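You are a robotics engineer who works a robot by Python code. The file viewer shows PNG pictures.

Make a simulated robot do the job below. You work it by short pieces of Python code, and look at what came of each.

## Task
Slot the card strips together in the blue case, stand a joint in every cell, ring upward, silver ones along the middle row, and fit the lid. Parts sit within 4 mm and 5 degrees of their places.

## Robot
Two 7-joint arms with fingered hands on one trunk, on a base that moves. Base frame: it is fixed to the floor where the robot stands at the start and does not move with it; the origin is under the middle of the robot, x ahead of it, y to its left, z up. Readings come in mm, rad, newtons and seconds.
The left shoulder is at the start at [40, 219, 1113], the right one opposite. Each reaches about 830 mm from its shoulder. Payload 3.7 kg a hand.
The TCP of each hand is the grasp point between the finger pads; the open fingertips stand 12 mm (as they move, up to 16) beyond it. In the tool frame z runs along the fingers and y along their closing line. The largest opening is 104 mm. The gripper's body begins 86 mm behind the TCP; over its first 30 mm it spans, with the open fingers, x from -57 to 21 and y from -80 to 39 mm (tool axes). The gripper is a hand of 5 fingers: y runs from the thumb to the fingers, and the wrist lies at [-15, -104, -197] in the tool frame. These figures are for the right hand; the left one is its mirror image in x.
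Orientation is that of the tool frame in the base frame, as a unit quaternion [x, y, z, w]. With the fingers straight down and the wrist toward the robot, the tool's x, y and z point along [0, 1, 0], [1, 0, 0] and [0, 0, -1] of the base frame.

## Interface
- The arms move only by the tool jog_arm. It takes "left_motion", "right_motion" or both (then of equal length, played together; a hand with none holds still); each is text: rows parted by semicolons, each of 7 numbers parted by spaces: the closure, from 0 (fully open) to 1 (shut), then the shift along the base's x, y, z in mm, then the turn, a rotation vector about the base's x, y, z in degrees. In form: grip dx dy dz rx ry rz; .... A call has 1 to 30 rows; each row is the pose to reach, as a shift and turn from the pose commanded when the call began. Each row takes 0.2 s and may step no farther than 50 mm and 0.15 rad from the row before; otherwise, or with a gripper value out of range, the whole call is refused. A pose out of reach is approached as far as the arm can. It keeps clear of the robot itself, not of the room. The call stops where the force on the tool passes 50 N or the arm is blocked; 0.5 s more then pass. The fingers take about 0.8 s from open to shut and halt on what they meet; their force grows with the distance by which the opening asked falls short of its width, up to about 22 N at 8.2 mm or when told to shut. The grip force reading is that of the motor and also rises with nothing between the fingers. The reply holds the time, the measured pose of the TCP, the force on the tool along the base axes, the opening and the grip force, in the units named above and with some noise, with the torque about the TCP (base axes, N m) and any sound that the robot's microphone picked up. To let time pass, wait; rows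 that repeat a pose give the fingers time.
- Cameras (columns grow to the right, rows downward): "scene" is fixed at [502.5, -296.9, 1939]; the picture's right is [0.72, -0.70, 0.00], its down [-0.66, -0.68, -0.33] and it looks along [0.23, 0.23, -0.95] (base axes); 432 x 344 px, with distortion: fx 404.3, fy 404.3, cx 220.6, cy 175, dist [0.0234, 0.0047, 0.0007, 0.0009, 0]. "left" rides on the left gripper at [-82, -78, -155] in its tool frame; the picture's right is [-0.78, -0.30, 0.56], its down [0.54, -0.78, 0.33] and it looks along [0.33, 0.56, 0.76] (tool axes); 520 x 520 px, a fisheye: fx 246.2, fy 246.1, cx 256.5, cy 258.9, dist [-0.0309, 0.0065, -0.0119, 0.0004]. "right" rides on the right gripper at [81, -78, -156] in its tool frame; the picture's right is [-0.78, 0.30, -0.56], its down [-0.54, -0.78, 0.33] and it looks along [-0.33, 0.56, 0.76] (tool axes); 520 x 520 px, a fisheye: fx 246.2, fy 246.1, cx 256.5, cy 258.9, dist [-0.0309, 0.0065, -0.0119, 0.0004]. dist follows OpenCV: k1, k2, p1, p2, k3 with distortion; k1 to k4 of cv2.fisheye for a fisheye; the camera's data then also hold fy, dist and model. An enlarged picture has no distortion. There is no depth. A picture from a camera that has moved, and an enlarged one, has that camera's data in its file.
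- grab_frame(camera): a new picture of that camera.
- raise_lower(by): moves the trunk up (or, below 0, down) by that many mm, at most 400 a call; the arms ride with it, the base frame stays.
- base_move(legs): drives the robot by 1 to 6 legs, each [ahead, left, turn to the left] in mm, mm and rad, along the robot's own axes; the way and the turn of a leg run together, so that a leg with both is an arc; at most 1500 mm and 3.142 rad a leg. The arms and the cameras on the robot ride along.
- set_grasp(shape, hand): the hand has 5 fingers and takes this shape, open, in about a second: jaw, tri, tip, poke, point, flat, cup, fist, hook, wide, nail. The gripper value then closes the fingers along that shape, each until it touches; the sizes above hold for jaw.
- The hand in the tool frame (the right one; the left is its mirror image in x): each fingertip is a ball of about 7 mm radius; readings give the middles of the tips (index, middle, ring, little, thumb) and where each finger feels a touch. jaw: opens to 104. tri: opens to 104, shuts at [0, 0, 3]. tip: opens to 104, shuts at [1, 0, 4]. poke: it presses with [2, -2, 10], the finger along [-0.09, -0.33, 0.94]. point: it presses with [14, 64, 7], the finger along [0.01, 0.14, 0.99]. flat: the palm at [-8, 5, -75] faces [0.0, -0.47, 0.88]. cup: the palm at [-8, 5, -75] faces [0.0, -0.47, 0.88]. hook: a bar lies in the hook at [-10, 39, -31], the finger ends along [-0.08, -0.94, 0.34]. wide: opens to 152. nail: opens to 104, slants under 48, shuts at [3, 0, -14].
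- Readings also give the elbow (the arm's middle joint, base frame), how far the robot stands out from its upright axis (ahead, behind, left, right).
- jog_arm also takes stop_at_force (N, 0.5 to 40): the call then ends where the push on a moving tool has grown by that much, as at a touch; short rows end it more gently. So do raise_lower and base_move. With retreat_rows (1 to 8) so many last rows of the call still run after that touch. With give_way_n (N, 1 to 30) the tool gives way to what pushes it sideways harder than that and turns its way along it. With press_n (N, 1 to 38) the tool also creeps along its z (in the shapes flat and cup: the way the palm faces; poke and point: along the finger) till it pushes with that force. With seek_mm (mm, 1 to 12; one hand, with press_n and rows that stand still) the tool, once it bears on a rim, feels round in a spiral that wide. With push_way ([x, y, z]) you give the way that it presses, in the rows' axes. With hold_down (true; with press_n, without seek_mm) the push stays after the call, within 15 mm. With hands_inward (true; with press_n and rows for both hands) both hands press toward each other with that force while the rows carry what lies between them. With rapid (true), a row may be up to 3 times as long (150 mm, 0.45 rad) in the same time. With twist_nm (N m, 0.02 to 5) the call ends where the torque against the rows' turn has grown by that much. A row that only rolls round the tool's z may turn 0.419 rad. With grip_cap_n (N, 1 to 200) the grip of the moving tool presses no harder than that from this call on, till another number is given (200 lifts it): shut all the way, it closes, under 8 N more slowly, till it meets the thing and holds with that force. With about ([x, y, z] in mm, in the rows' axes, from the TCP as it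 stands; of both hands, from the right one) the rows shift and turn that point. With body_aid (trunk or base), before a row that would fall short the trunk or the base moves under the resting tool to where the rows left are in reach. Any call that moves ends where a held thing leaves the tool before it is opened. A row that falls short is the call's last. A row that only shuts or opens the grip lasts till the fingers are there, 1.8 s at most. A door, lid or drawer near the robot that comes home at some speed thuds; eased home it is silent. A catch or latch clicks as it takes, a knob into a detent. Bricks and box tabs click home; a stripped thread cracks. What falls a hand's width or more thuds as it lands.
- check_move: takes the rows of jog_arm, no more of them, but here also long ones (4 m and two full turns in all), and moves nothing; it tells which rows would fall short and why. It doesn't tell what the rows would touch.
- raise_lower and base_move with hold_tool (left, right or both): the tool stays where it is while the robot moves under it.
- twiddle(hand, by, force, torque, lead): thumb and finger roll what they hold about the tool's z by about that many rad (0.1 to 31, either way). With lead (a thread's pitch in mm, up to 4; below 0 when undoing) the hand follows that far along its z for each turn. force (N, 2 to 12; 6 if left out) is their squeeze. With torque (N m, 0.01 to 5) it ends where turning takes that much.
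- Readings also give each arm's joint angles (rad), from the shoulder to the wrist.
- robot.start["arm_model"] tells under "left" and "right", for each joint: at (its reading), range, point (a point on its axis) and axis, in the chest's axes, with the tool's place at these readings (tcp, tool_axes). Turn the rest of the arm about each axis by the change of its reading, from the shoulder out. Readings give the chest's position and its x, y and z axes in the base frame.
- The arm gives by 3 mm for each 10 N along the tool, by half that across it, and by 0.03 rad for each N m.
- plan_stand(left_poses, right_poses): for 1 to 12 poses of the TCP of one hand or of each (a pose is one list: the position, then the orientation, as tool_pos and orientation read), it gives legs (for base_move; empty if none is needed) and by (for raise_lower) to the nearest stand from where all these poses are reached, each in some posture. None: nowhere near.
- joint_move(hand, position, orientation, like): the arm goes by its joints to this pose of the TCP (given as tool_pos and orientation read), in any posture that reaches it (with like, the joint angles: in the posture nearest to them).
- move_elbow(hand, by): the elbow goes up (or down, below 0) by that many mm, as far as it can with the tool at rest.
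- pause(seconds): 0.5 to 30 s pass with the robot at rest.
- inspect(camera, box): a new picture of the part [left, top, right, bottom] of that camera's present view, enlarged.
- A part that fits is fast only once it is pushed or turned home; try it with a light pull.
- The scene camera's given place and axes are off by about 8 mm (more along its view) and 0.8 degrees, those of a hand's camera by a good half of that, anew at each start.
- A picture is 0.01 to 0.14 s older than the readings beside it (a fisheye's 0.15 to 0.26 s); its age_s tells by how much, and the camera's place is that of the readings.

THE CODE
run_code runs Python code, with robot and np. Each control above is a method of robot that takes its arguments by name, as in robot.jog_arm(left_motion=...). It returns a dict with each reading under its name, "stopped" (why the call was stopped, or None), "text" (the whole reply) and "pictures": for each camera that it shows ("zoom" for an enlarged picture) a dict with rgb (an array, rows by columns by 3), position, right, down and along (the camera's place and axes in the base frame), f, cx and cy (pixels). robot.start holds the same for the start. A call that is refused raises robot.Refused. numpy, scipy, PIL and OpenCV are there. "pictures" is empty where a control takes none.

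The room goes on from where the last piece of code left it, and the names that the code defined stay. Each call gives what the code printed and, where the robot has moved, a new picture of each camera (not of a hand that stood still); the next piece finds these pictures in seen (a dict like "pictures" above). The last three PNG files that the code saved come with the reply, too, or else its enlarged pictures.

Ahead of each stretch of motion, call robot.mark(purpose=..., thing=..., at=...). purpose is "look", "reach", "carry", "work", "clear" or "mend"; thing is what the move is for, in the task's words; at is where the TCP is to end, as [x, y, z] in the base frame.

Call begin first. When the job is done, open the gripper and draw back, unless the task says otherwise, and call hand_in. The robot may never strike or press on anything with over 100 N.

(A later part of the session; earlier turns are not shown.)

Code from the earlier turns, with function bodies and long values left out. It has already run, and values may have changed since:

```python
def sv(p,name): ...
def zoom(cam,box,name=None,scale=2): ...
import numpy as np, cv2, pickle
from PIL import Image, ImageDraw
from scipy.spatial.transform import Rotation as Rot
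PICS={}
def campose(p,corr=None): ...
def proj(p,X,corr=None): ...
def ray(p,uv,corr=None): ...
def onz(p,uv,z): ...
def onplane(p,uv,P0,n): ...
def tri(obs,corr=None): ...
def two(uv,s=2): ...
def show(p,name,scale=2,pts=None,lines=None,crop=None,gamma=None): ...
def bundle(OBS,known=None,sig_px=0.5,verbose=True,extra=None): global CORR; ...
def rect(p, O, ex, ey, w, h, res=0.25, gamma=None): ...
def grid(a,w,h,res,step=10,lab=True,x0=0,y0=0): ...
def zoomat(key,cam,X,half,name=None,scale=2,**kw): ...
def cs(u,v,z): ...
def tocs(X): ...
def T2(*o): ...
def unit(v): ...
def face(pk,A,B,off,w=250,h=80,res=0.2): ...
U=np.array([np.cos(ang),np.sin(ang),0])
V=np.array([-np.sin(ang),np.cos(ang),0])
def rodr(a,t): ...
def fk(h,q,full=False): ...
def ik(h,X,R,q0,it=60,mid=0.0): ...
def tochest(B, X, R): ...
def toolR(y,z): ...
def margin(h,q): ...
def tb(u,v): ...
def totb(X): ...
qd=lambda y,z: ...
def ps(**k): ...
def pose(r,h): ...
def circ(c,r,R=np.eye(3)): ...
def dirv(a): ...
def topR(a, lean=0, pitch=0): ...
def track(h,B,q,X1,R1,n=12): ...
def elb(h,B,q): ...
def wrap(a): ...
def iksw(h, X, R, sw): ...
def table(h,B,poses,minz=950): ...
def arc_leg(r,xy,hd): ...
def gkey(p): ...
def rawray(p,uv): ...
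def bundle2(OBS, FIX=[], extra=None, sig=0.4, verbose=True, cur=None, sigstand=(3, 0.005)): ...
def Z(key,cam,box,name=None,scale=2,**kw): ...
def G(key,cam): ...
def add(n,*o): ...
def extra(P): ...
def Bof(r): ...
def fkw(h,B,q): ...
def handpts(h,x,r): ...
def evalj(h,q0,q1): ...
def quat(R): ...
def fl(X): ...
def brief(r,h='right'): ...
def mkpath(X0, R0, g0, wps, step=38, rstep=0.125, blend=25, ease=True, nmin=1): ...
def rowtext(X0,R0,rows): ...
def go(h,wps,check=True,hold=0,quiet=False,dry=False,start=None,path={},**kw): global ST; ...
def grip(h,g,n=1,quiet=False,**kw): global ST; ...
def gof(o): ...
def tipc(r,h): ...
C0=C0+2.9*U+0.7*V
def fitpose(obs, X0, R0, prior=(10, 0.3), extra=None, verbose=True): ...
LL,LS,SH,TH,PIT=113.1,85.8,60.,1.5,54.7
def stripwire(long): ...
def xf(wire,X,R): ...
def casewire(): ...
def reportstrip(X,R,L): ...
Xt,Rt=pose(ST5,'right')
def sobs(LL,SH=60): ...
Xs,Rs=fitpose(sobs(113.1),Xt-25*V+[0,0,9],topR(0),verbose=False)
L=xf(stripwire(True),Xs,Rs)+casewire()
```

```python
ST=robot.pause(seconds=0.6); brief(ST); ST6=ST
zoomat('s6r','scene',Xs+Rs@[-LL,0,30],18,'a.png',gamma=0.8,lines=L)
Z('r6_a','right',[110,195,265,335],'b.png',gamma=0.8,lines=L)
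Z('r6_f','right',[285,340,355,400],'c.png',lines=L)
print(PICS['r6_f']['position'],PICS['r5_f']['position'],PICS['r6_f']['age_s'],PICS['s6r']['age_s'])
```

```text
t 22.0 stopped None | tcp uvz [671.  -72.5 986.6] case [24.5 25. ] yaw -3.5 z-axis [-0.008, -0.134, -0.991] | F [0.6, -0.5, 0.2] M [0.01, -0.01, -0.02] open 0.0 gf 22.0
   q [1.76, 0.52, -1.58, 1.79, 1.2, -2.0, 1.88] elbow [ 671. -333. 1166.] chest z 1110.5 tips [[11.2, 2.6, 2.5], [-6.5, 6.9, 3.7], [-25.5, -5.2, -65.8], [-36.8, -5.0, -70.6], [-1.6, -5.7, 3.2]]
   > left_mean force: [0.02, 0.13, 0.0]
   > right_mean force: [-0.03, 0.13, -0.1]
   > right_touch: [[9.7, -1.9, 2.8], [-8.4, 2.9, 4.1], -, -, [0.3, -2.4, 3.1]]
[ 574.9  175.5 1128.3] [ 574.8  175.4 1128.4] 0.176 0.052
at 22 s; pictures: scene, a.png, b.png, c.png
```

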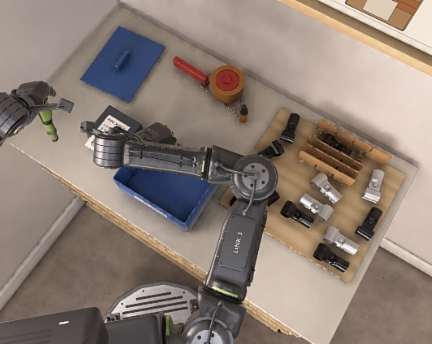

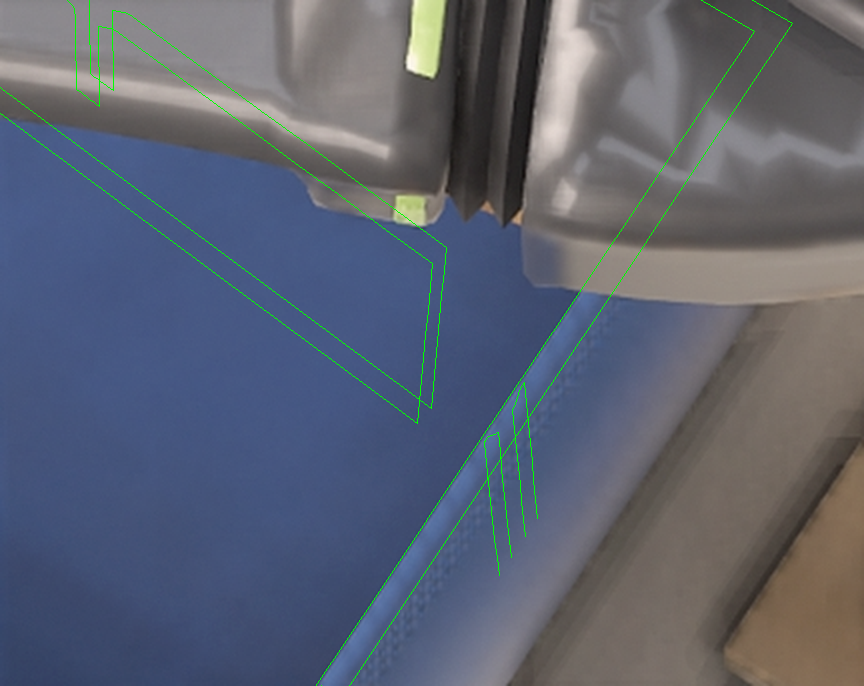

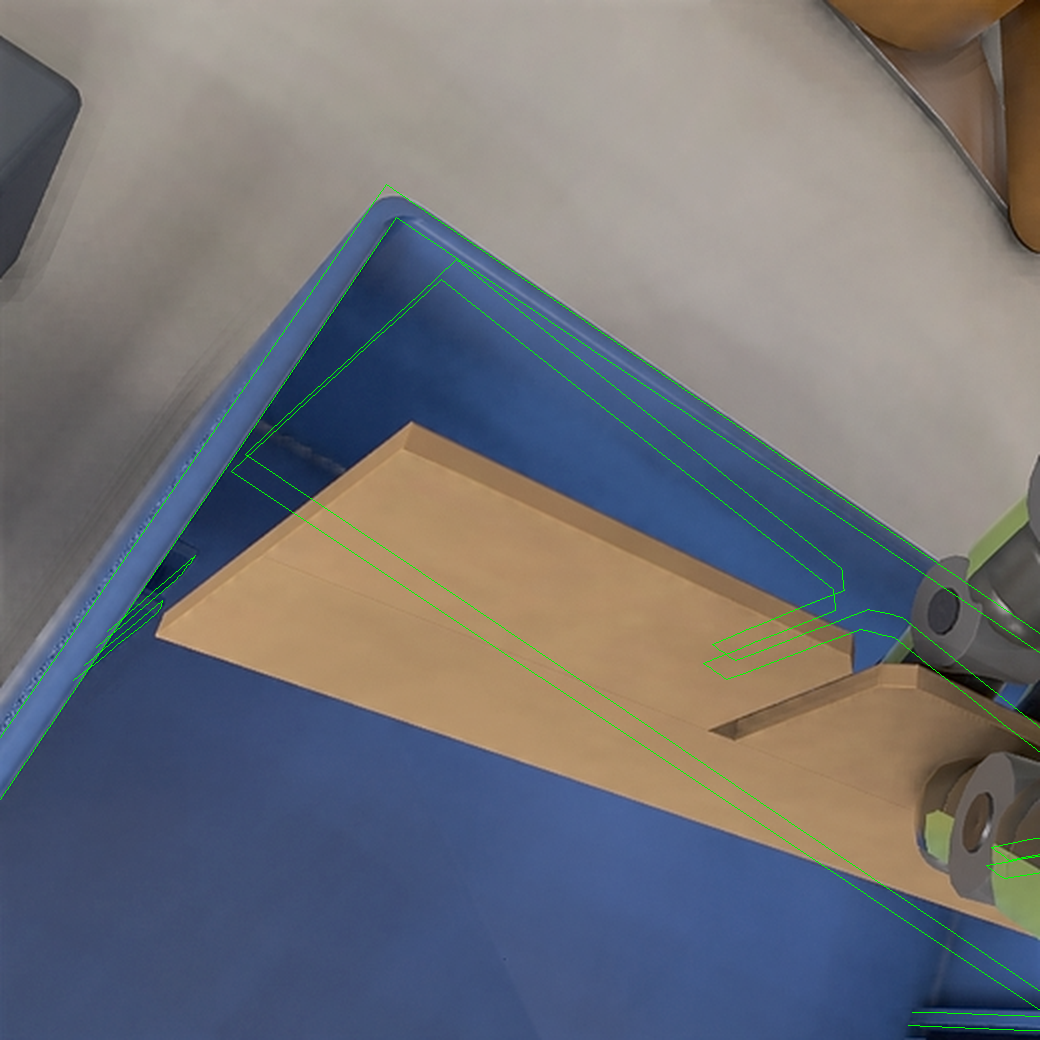

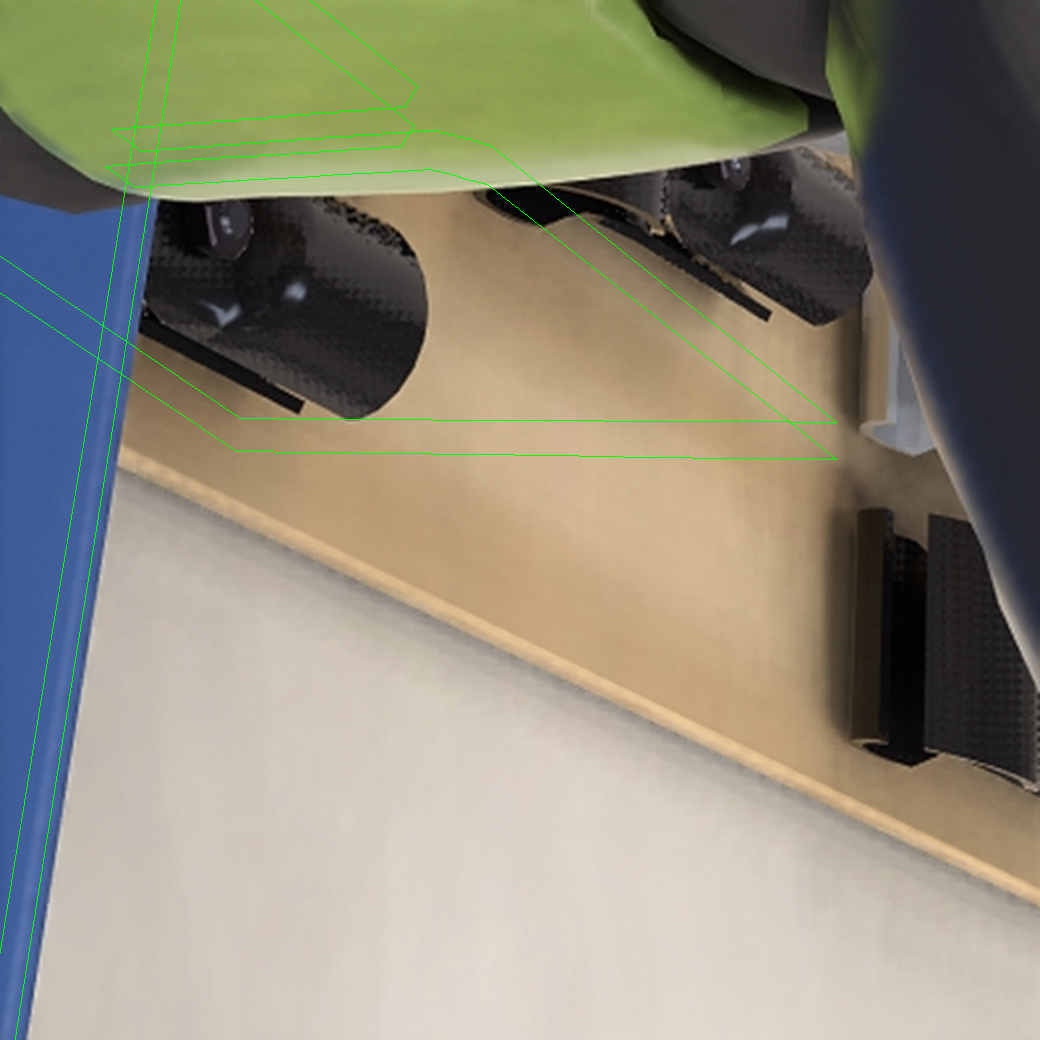

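```python
def edgeyaw(p):
    pass
def touch(r,h):
    for line in r['text'].split('\n'):
        if line.startswith(h+'_touch'): return line
ims=[]
ST=robot.jog_arm(right_motion='1 0 0 0 0 0 0; 1 0 0 0 0 0 0',grip_cap_n=7)
for i in range(4):
    if i: ST=robot.pause(seconds=0.5)
    t=ST['right_fingertips']; print(ST['time'],ST['stopped'],ST['right_grasp_force'],t[0],t[1],t[4],touch(ST,'right'))
    p=Z('w%d'%i,'right',[110,195,365,400]); show(p,'_t.png',1,lines=L[:2]); ims.append(np.array(Image.open('_t.png')))
Image.fromarray(np.concatenate([np.concatenate(ims[:2],1),np.concatenate(ims[2:],1)],0)).save('a.png')
```

```text
22.9 None 7.5 [9.3, 5.1, 3.6] [-7.9, 6.7, 3.7] [-0.4, -7.0, 2.9] right_touch: [[7.9, -0.2, 3.5], [-9.0, 2.5, 4.2], -, -, [0.9, -1.6, 4.0]]
23.4 None 7.1 [7.9, 4.9, 3.6] [-9.3, 6.8, 4.4] [0.4, -7.7, 3.5] right_touch: [[8.4, 0.4, 4.1], [-10.1, 3.1, 3.4], -, -, [0.3, -2.0, 3.5]]
23.9 None 7.4 [7.9, 4.9, 3.6] [-9.3, 6.8, 4.4] [0.4, -7.7, 3.5] right_touch: [[8.8, -0.4, 4.1], [-10.4, 2.1, 3.8], -, -, [0.3, -2.4, 2.8]]
24.4 None 6.7 [8.9, 5.3, 4.0] [-9.3, 6.8, 4.4] [0.4, -7.7, 3.5] right_touch: [[9.4, -0.6, 4.1], [-10.2, 1.9, 4.0], -, -, [1.0, -1.9, 3.6]]
at 24 s; pictures: scene, _t.png, a.png
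```

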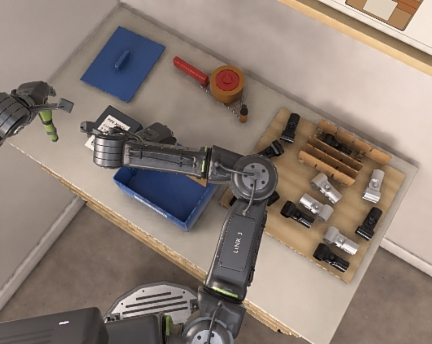

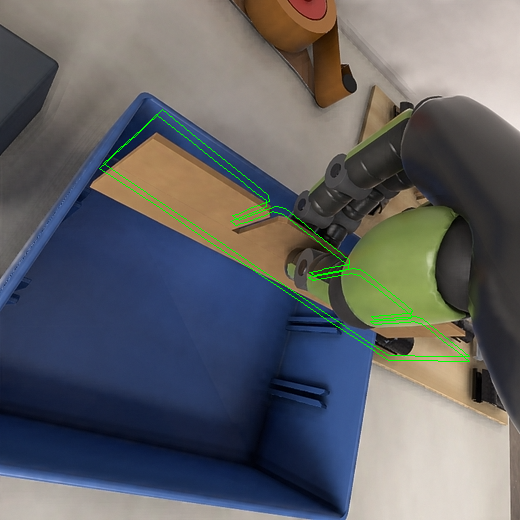

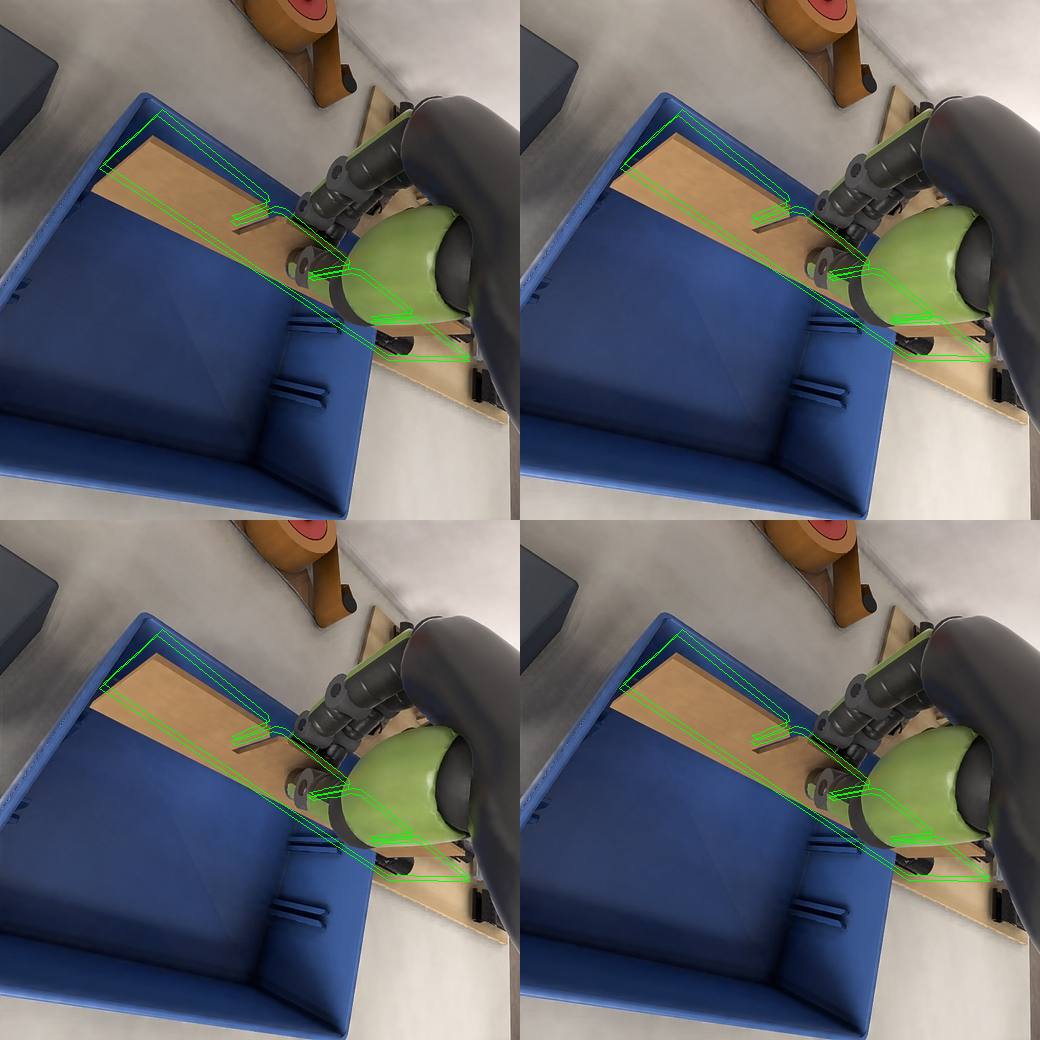

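```python
ST7=ST
Z('r7_a','right',[110,195,265,335],'a.png',gamma=0.8)
Z('r7_f','right',[285,330,355,390],'b.png')
zoomat('s7r','scene',Xs+Rs@[-LL,10,30],18,'c.png',gamma=0.8)
```

```text
at 24 s; pictures: a.png, b.png, c.png
```

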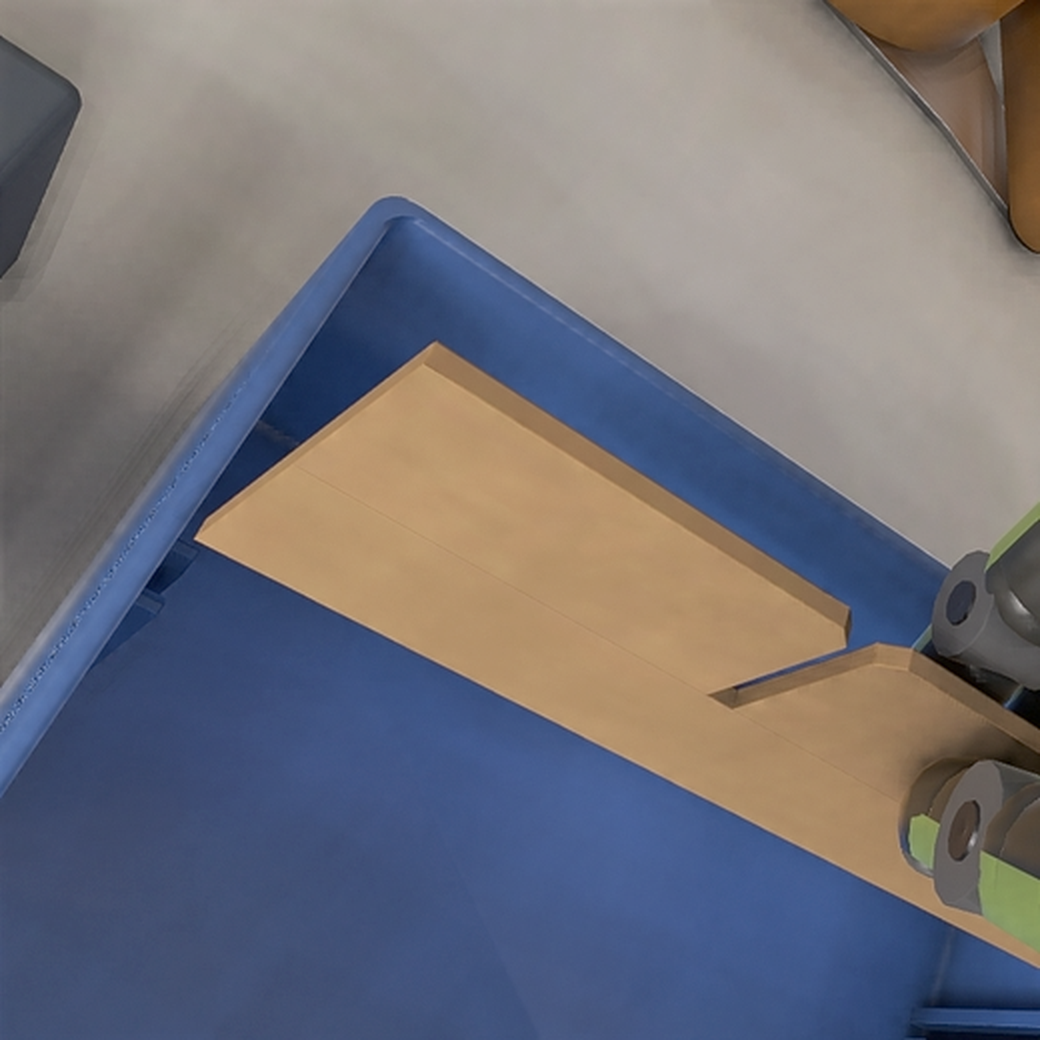

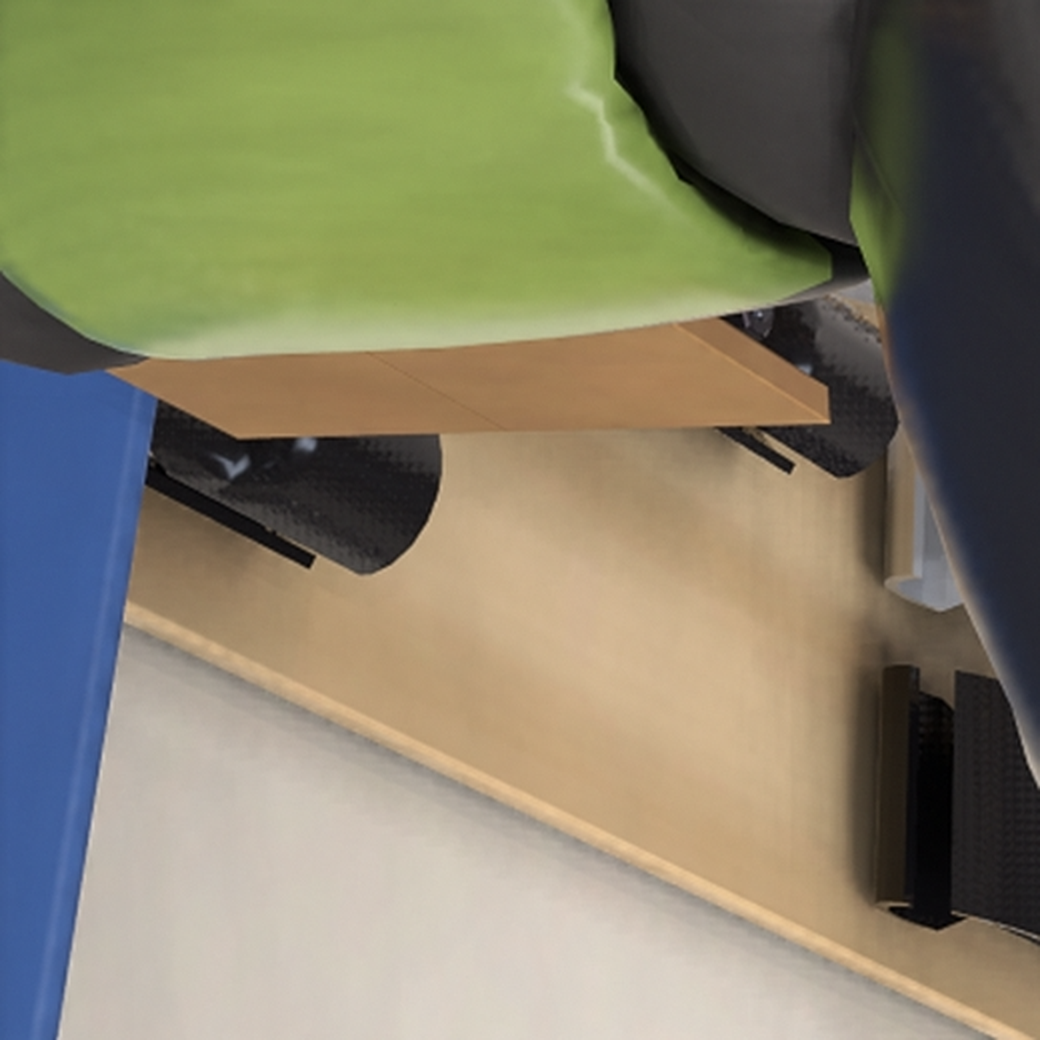

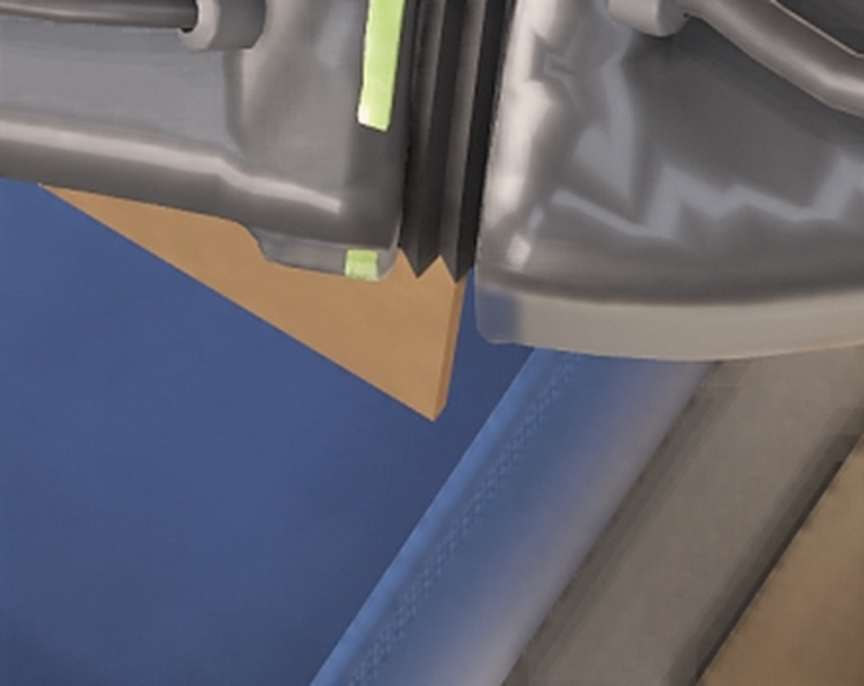

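```python
SH=60
Xt,Rt=pose(ST7,'right')
obs=[('r7_a',(426,363),(LL,-TH,0)),('r7_a',(437,342),(LL,TH,0)),('r7_a',(195,540),(LL,-TH,SH)),('r7_a',(708,696),(PIT+2,-TH,30.5)),('r7_a',(732,710),(PIT-2,-TH,30.5)),
('r7_a',(840,627),(PIT+5,-TH,0)),('r7_a',(907,671),(PIT-5,-TH,0)),('r7_a',(1039,967),(LL,-TH,SH),(-LL,-TH,SH)),
('r7_f',(238,438),(-LL,-TH,SH)),('r7_f',(829,422),(-LL,-TH,0)),('r7_f',(828,387),(-LL,TH,0)),
('s7r',(435,421),(-LL,-TH,SH)),('s7r',(446,405),(-LL,TH,SH)),('s7r',(39,184),(LL,-TH,SH),(-LL,-TH,SH))]
Xs,Rs=fitpose(obs,Xs,Rs); reportstrip(Xs,Rs,LL)
Hx,HR=Rt.T@(Xs-Xt),Rt.T@Rs; print(Hx,np.degrees(Rot.from_matrix(HR).as_rotvec()))
def tool_for(Xo,Ro):
    R=Ro@HR.T; return Xo-R@Hx,R
for z in (985,945,867):
    X,R=tool_for(cs(27.2,0,z),topR(0)); print(tocs(X),R[:,2]@U,R[:,2]@V)
    table('right',Bof(ST),{'z':(X,R)})
```

```text
sd [0.22, 0.13, 0.34] [0.14, 0.21, 0.08]
res [0.19, 0.15, 0.24, 0.14, 0.14, 0.51, 0.24, -0.35, 0.28, 0.1, 0.09, 1.82, 1.99, 1.38]
   +top [  22.4  111.2 1000.6]
   +bot [ 16.6 114.4 940.9]
   -top [  28.3 -114.6  987.9]
   -bot [  22.5 -111.4  928.3]
[-27.5   2.5  -4. ] [ 5.3 10.7 -5.5]
[ 27.9  26.4 975.9] 0.08239326509813241 -0.18954596447738373
       z  | ...........12320.. | ...........12320.. | .................. | .................. q4 1.77
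[ 27.9  26.4 935.9] 0.08239326509813241 -0.18954596447738373
       z  | ..........013310.. | ..........013310.. | .................. | .................. q4 1.78
[ 27.9  26.4 857.9] 0.08239326509813241 -0.18954596447738373
       z  | ..........12321... | ..........12321... | .................. | .................. q4 1.76
at 24 s; pictures: none, as the robot has not moved
```

```python
X,R=tool_for(cs(27.2,0,975.5),topR(0))
go('right',[(X,R,1)],path=dict(step=15,rstep=0.05),hold=1);
Xt,Rt=pose(ST,'right'); Xs,Rs=Xt+Rt@Hx,Rt@HR; reportstrip(Xs,Rs,LL); L=xf(stripwire(True),Xs,Rs)+casewire()
Z('r8_a','right',[110,195,265,335],'a.png',gamma=0.8,lines=L)
Z('r8_f','right',[255,320,365,420],'b.png',lines=L,gamma=0.8)
```

```text
t 25.8 stopped None | tcp uvz [674.4 -70.4 965. ] case [27.9 27.1] yaw -5.3 z-axis [0.08, -0.197, -0.977] | F [0.0, -0.2, 0.2] M [0.0, 0.0, 0.01] open 0.0 gf 6.4
   q [1.83, 0.44, -1.77, 1.78, 1.21, -1.96, 1.98] elbow [ 657. -309. 1184.] chest z 1113.2 tips [[8.9, 5.3, 4.0], [-9.3, 6.8, 4.4], [-25.5, -5.2, -65.8], [-36.8, -5.0, -70.6], [0.4, -7.7, 3.5]]
   > right_touch: [[9.2, -0.2, 3.7], [-9.5, 1.6, 4.0], -, -, [0.5, -1.6, 3.5]]
   > right joints allow a turn about the tool's z of: [1.571, -3.84]
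   err [-0.2  0.7 -1.4] [-0.4, -0.01, -0.26] rows 5
   +top [ 27.5 113.9 973.5]
   +bot [ 27.4 113.5 913.5]
   -top [  26.5 -112.3  975. ]
   -bot [  26.4 -112.7  915. ]
at 26 s; pictures: scene, right, a.png, b.png
```

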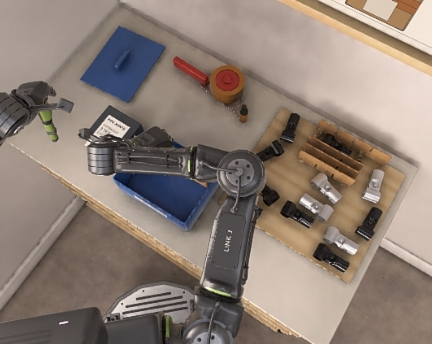

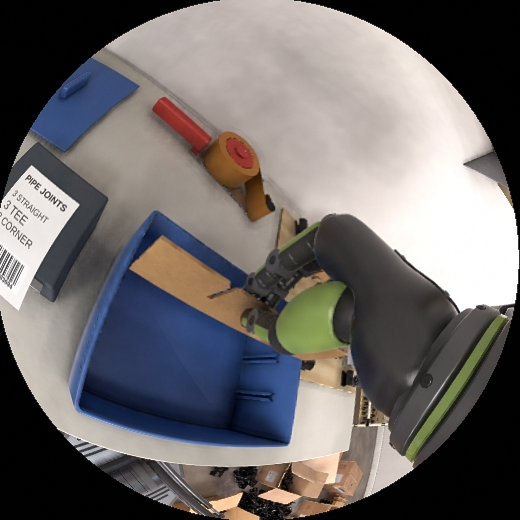

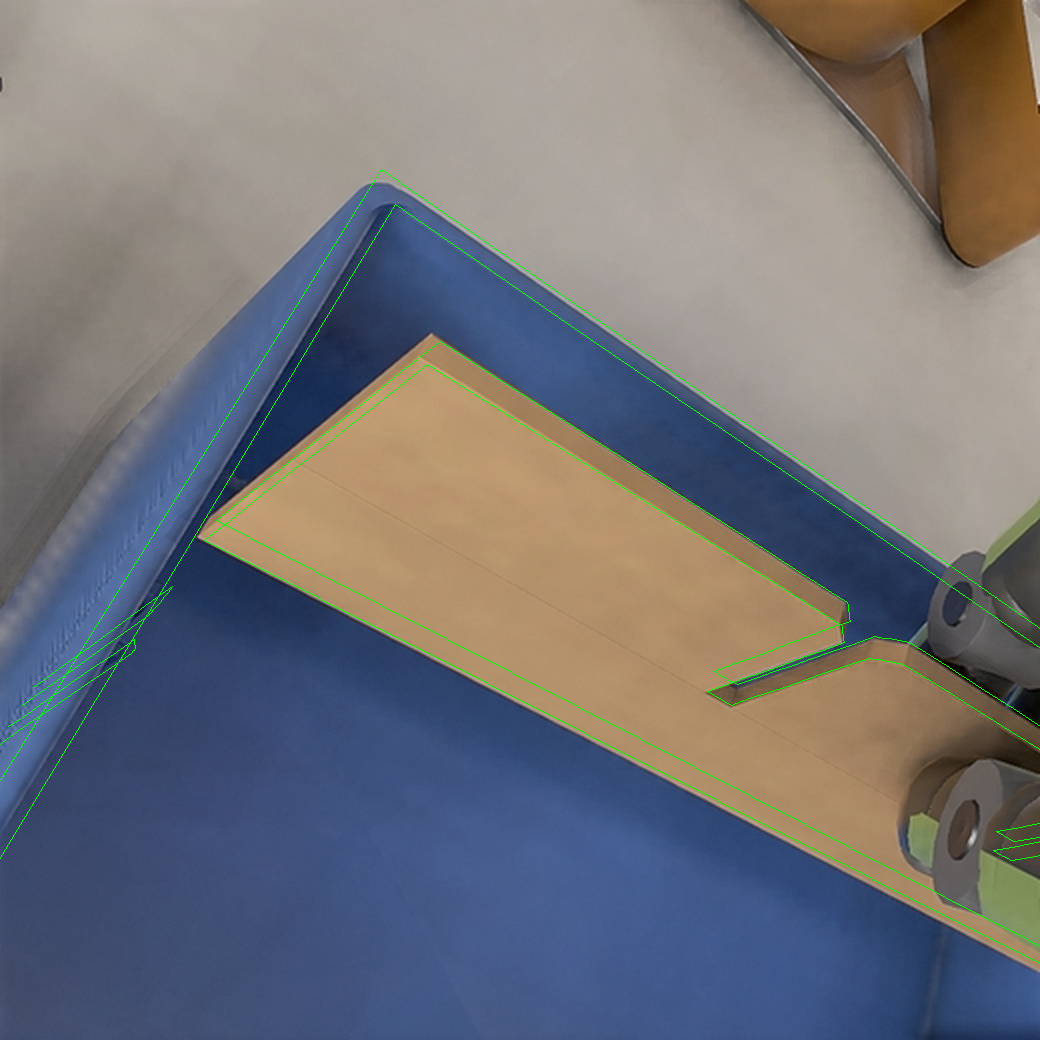

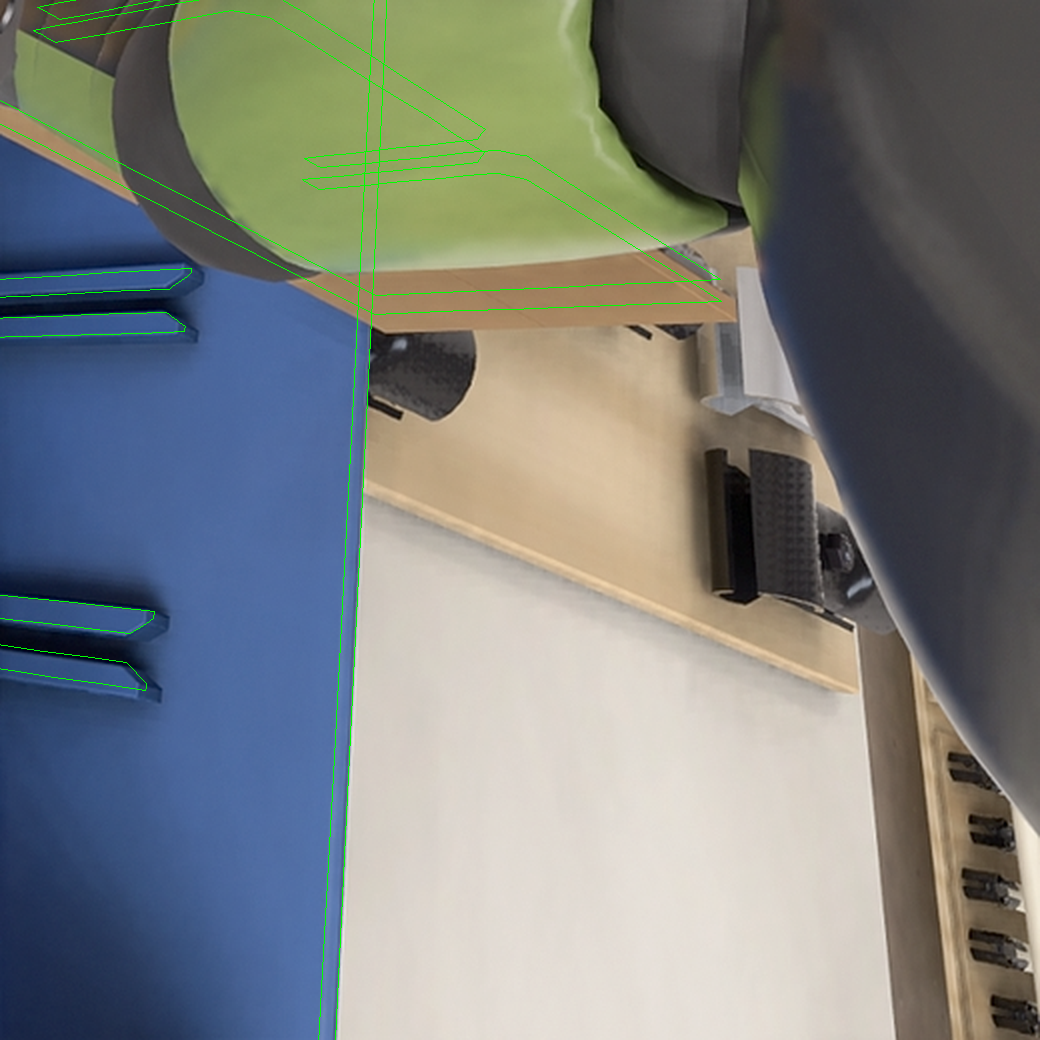

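```python
ST8=ST
obs=[('r8_a',(421,355),(LL,-TH,0)),('r8_a',(431,334),(LL,TH,0)),('r8_a',(197,537),(LL,-TH,SH)),('r8_a',(708,693),(PIT+2,-TH,30.5)),('r8_a',(732,707),(PIT-2,-TH,30.5)),
('r8_a',(840,624),(PIT+5,-TH,0)),('r8_a',(905,668),(PIT-5,-TH,0)),('r8_a',(1039,971),(LL,-TH,SH),(-LL,-TH,SH)),
('r8_f',(383,332),(-LL,-TH,SH)),('r8_f',(736,322),(-LL,-TH,0)),('r8_f',(736,301),(-LL,TH,0))]
Xs2,Rs2=fitpose(obs,Xs,Rs); reportstrip(Xs2,Rs2,LL)
print(Rt.T@(Xs2-Xt),np.degrees(Rot.from_matrix(Rt.T@Rs2).as_rotvec()))
Z('r8_g','right',[112,245,162,295],'a.png',gamma=0.7)
zoomat('s8r','scene',Xs+Rs@[-LL,0,60],18,'b.png',gamma=0.8,lines=xf(stripwire(True),Xs2,Rs2)+casewire())
print(PICS['r8_a']['f'],PICS['r7_a']['f'],PICS['r8_a']['cx'],PICS['r7_a']['cx'],PICS['r8_a']['age_s'])
```

```text
sd [0.25, 0.14, 0.31] [0.13, 0.2, 0.09]
res [0.16, 0.23, 0.15, 0.24, 0.2, 0.28, 0.2, -0.07, 0.11, 0.11, 0.11]
   +top [ 26.7 115.3 975.3]
   +bot [ 26.8 114.6 915.3]
   -top [  23.2 -110.9  977.7]
   -bot [  23.3 -111.5  917.7]
[-26.8   0.5  -6.6] [ 5.2 10.5 -4.9]
689.7 689.7 495.2 495.2 0.168
at 26 s; pictures: a.png, b.png
```

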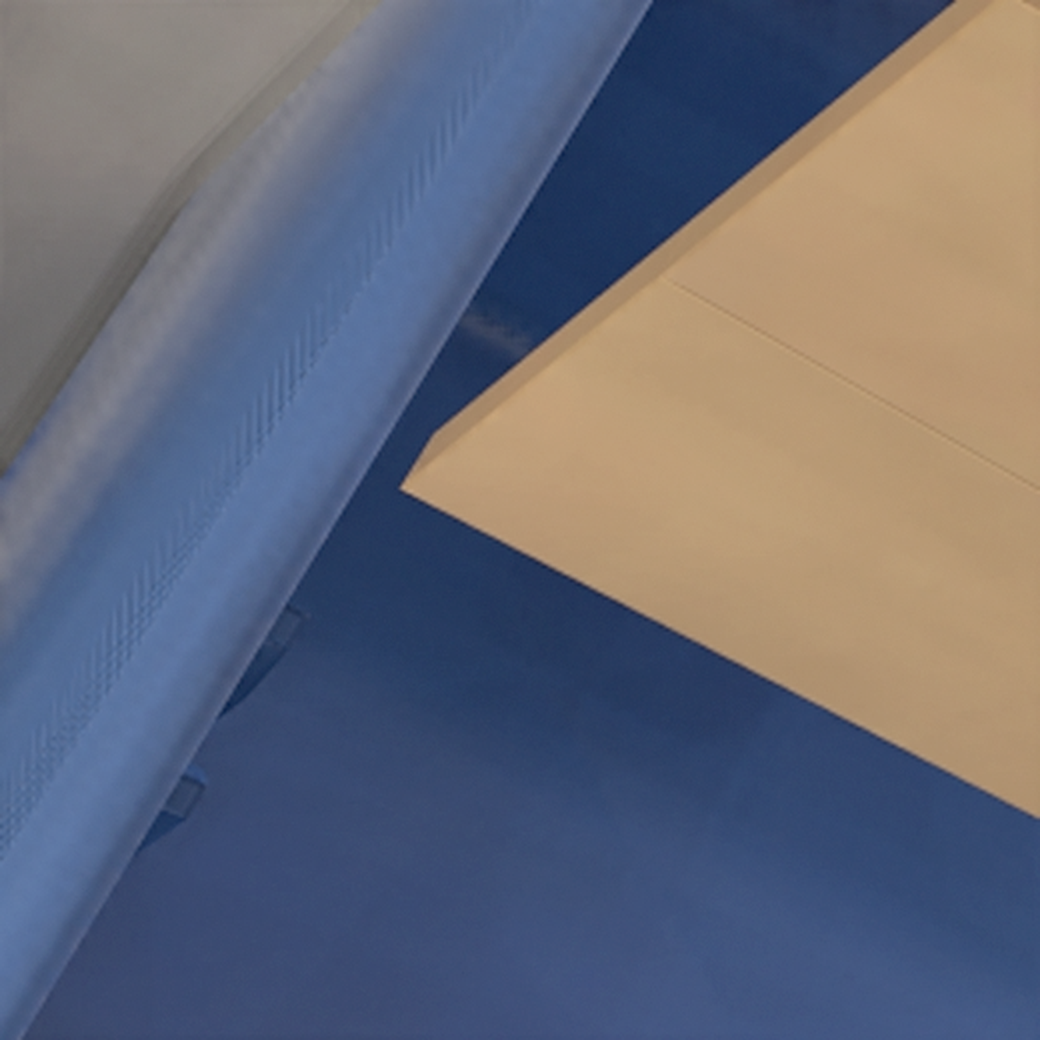

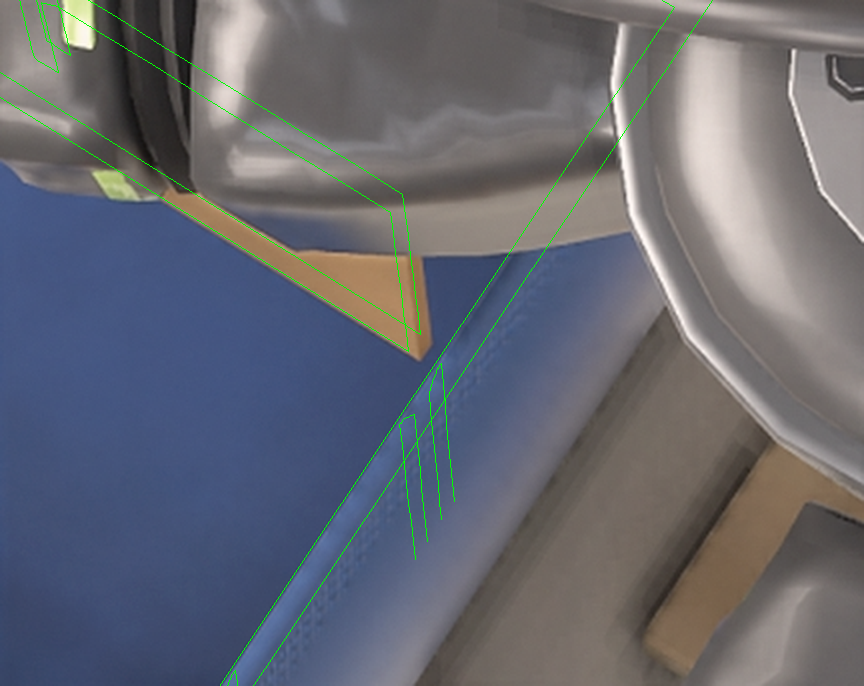

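```python
for z in (909,910.5): print('left wall',z,[tocs(onz('r8_g',two(uv),z)) for uv in ((651,0),(19,1040))])
for z in (912,914,916): print('left end',z,[tocs(onz('r8_g',two(uv),z)) for uv in ((401,488),(434,434))])
for z in (909,910.5): print('right wall',z,[tocs(onz('s8r',two(uv),z)) for uv in ((221,686),(510,255))])
for z in (913,915,917): print('right end',z,[tocs(onz('s8r',two(uv),z)) for uv in ((420,360),(432,344))])
X,e=T2(('s8r',(420,360)),('r8_f',(383,332))); print(tocs(X),e)
print('ribs',[tocs(onz('r8_g',two(uv),877.7)) for uv in ((308,616),(186,819))])
for LL_ in (113.1,113.6,114):
    ob=[(o[0],o[1])+tuple(tuple(np.array(q)*([LL_/LL,1,1] if abs(q[0])>100 else [55/54.7,1,1])) for q in o[2:]) for o in obs]
    a,b=fitpose(ob,Xs,Rs); reportstrip(a,b,LL_)
```

```text
left wall 909 [array([ 56.1, 115.4, 909. ]), array([ -0.5, 115.3, 909. ])]
left wall 910.5 [array([ 55.2, 115.6, 910.5]), array([ -0.9, 115.5, 910.5])]
left end 912 [array([ 26.6, 114.1, 912. ]), array([ 29.5, 114.1, 912. ])]
left end 914 [array([ 25.7, 114.4, 914. ]), array([ 28.6, 114.4, 914. ])]
left end 916 [array([ 24.9, 114.7, 916. ]), array([ 27.8, 114.7, 916. ])]
right wall 909 [array([ -30.7, -114.1,  909. ]), array([  43.5, -114.1,  909. ])]
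right wall 910.5 [array([ -31. , -114.4,  910.5]), array([  43.1, -114.4,  910.5])]
right end 913 [array([  22.7, -112.6,  913. ]), array([  25.6, -112.7,  913. ])]
right end 915 [array([  22.2, -113. ,  915. ]), array([  25.1, -113.1,  915. ])]
right end 917 [array([  21.7, -113.3,  917. ]), array([  24.6, -113.5,  917. ])]
[  22.  -113.2  916.4] [0.2, 0.2]
ribs [array([ 32.6, 109.6, 877.7]), array([ 20.5, 109.6, 877.7])]
sd [0.25, 0.15, 0.31] [0.13, 0.2, 0.09]
res [0.17, 0.3, 0.11, 0.35, 0.29, 0.23, 0.19, -0.06, 0.13, 0.18, 0.07]
   +top [ 26.4 115.3 975.9]
   +bot [ 26.5 114.8 915.9]
   -top [  23.2 -110.9  977.8]
   -bot [  23.3 -111.4  917.8]
sd [0.25, 0.14, 0.31] [0.13, 0.2, 0.09]
res [0.15, 0.22, 0.15, 0.22, 0.18, 0.28, 0.19, -0.06, 0.22, 0.05, 0.15]
   +top [ 26.9 115.2 975. ]
   +bot [ 26.9 114.6 915. ]
   -top [  23.5 -112.   977.2]
   -bot [  23.5 -112.5  917.2]
sd [0.25, 0.14, 0.32] [0.13, 0.21, 0.09]
res [0.19, 0.18, 0.19, 0.16, 0.12, 0.31, 0.19, -0.05, 0.33, 0.05, 0.24]
   +top [ 27.4 115.1 974.3]
   +bot [ 27.2 114.5 914.3]
   -top [  23.8 -112.8  976.7]
   -bot [  23.7 -113.5  916.7]
at 26 s; pictures: none, as the robot has not moved
```

```python
LL=113.85; PIT=55.; LS=86.35; IV=114.9; IU=87.4; C0=C0+0.6*V-0.5*U
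def rescale(obs): return [(o[0],o[1])+tuple(tuple(np.array(q)*([LL/113.1,1,1] if abs(q[0])>100 else [55/54.7,1,1])) for q in o[2:]) for o in obs]
Xs,Rs=fitpose(rescale(obs)+[('s8r',(420,360),(-LL,-TH,60)),('s8r',(432,344),(-LL,TH,60))],Xs,Rs); reportstrip(Xs,Rs,LL)
Hx,HR=Rt.T@(Xs-Xt),Rt.T@Rs
X1,R1=tool_for(cs(27.3,0,974),topR(0)); X2,R2=tool_for(cs(27.3,0,941),topR(0))
go('right',[(X1,R1,1,3),(X2,R2,1)],path=dict(step=7,rstep=0.01),hold=1,stop_at_force=3);
Xt,Rt=pose(ST,'right'); Xs,Rs=Xt+Rt@Hx,Rt@HR; reportstrip(Xs,Rs,LL); L=xf(stripwire(True),Xs,Rs)+casewire()
Z('r9_a','right',[110,195,265,335],'a.png',gamma=0.8,lines=L)
Z('r9_f','right',[255,320,365,420],'b.png',lines=L,gamma=0.8)
```

```text
sd [0.23, 0.13, 0.29] [0.13, 0.2, 0.08]
res [0.16, 0.21, 0.17, 0.18, 0.14, 0.28, 0.21, -0.09, 0.3, 0.01, 0.21, 0.35, 0.51]
   +top [ 27.8 114.5 974.5]
   +bot [ 27.6 113.9 914.5]
   -top [  24.2 -113.1  976.8]
   -bot [  24.1 -113.8  916.8]
t 28.1 stopped None | tcp uvz [675.4 -70.9 929.7] case [29.4 26. ] yaw -4.6 z-axis [0.087, -0.18, -0.98] | F [-0.1, -0.1, 0.2] M [0.01, 0.03, 0.01] open 0.0 gf 6.8
   q [1.92, 0.4, -1.98, 1.8, 1.27, -1.78, 2.08] elbow [ 651. -305. 1205.] chest z 1112.2 tips [[8.9, 5.3, 4.0], [-8.1, 6.2, 3.4], [-25.5, -5.2, -65.8], [-36.8, -5.0, -70.6], [1.1, -7.6, 2.9]]
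   > right_touch: [[9.4, -0.4, 4.7], [-9.0, 1.1, 3.3], -, -, [0.4, -1.6, 3.8]]
   > right joints allow a turn about the tool's z of: [1.571, -4.363]
   err [ 0.1  0.1 -0.9] [0.34, -0.06, -0.19] rows 9
   +top [ 27.7 113.9 940.6]
   +bot [ 27.8 114.2 880.6]
   -top [  26.9 -113.8  939.3]
   -bot [  27.1 -113.5  879.3]
at 28 s; pictures: scene, right, a.png, b.png
```

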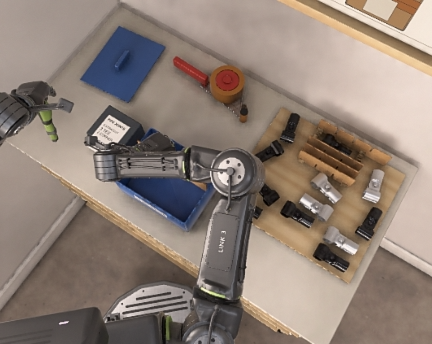

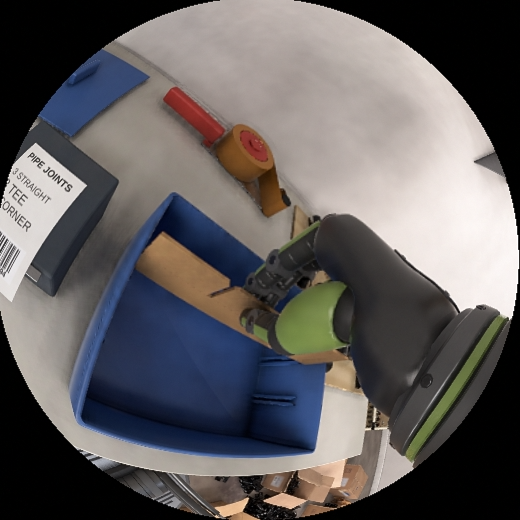

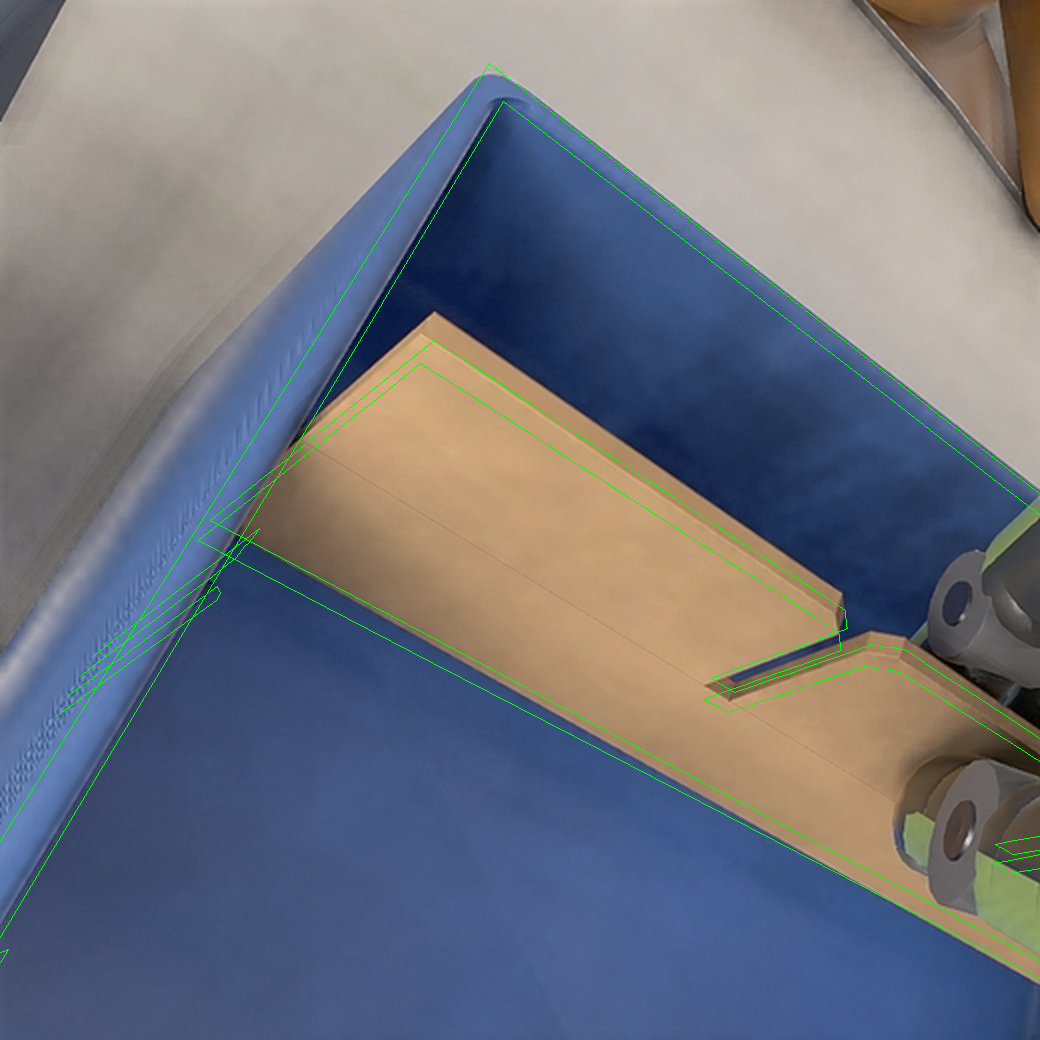

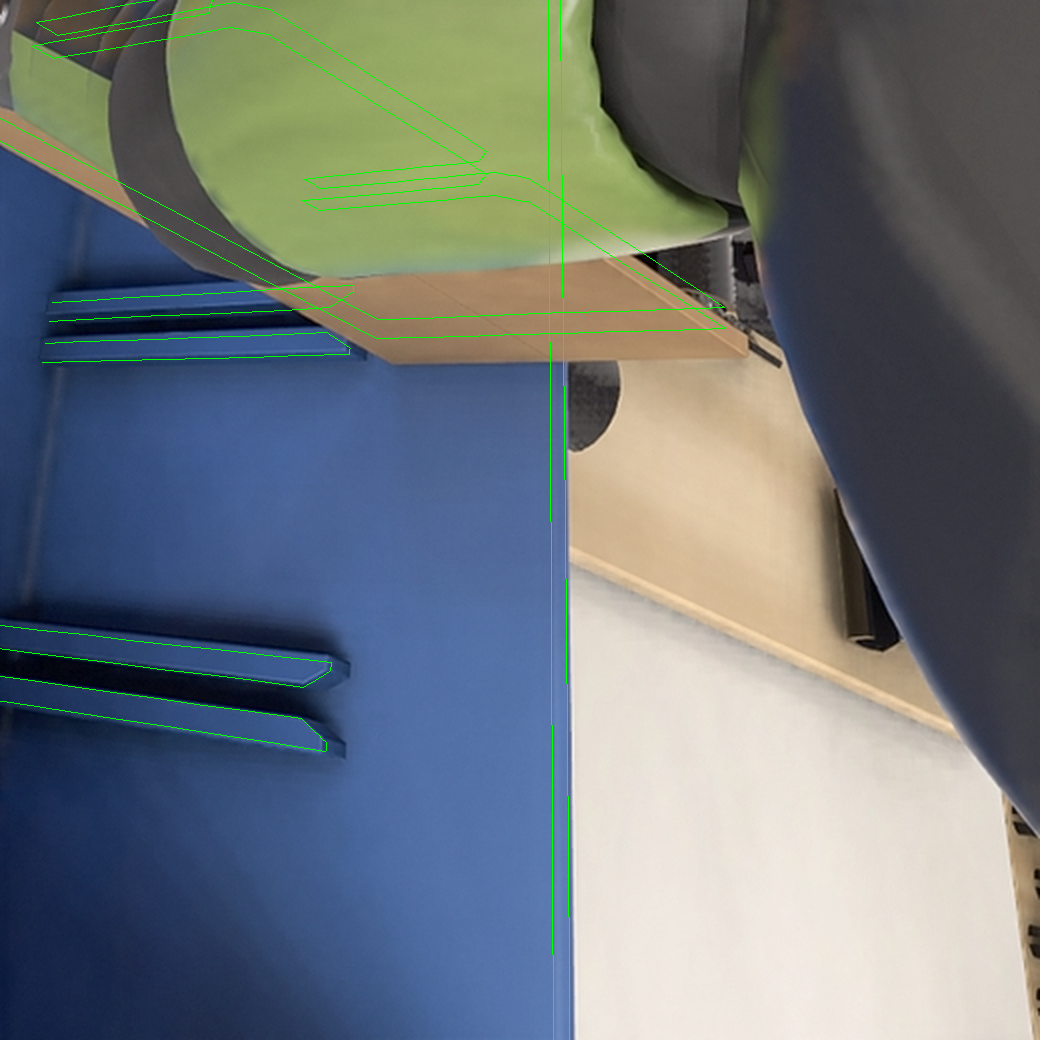

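```python
obs=[('r9_a',(422,334),(LL,-TH,0)),('r9_a',(435,312),(LL,TH,0)),('r9_a',(706,686),(PIT+2,-TH,30.5)),('r9_a',(729,700),(PIT-2,-TH,30.5)),
('r9_a',(835,613),(PIT+5,-TH,0)),('r9_a',(900,658),(PIT-5,-TH,0)),('r9_a',(1039,984),(LL,-TH,SH),(-LL,-TH,SH)),('r9_a',(247,537),(LL,-TH,SH),(-LL,-TH,SH)),
('r9_f',(394,364),(-LL,-TH,SH)),('r9_f',(747,357),(-LL,-TH,0)),('r9_f',(747,336),(-LL,TH,0))]
Xs,Rs=fitpose(obs,Xs,Rs); reportstrip(Xs,Rs,LL)
Hx,HR=Rt.T@(Xs-Xt),Rt.T@Rs; print(Hx,np.degrees(Rot.from_matrix(HR).as_rotvec()))
```

```text
sd [0.32, 0.18, 0.41] [0.17, 0.21, 0.11]
res [0.06, 0.09, 0.07, 0.08, 0.22, 0.23, 0.13, -0.1, 0.15, 0.13, 0.08]
   +top [ 31.3 114.9 939.6]
   +bot [ 31.6 114.  879.6]
   -top [  22.6 -112.6  942.9]
   -bot [  22.9 -113.5  882.9]
[-26.6   0.8  -7. ] [ 5.3  9.2 -3. ]
at 28 s; pictures: none, as the robot has not moved
```

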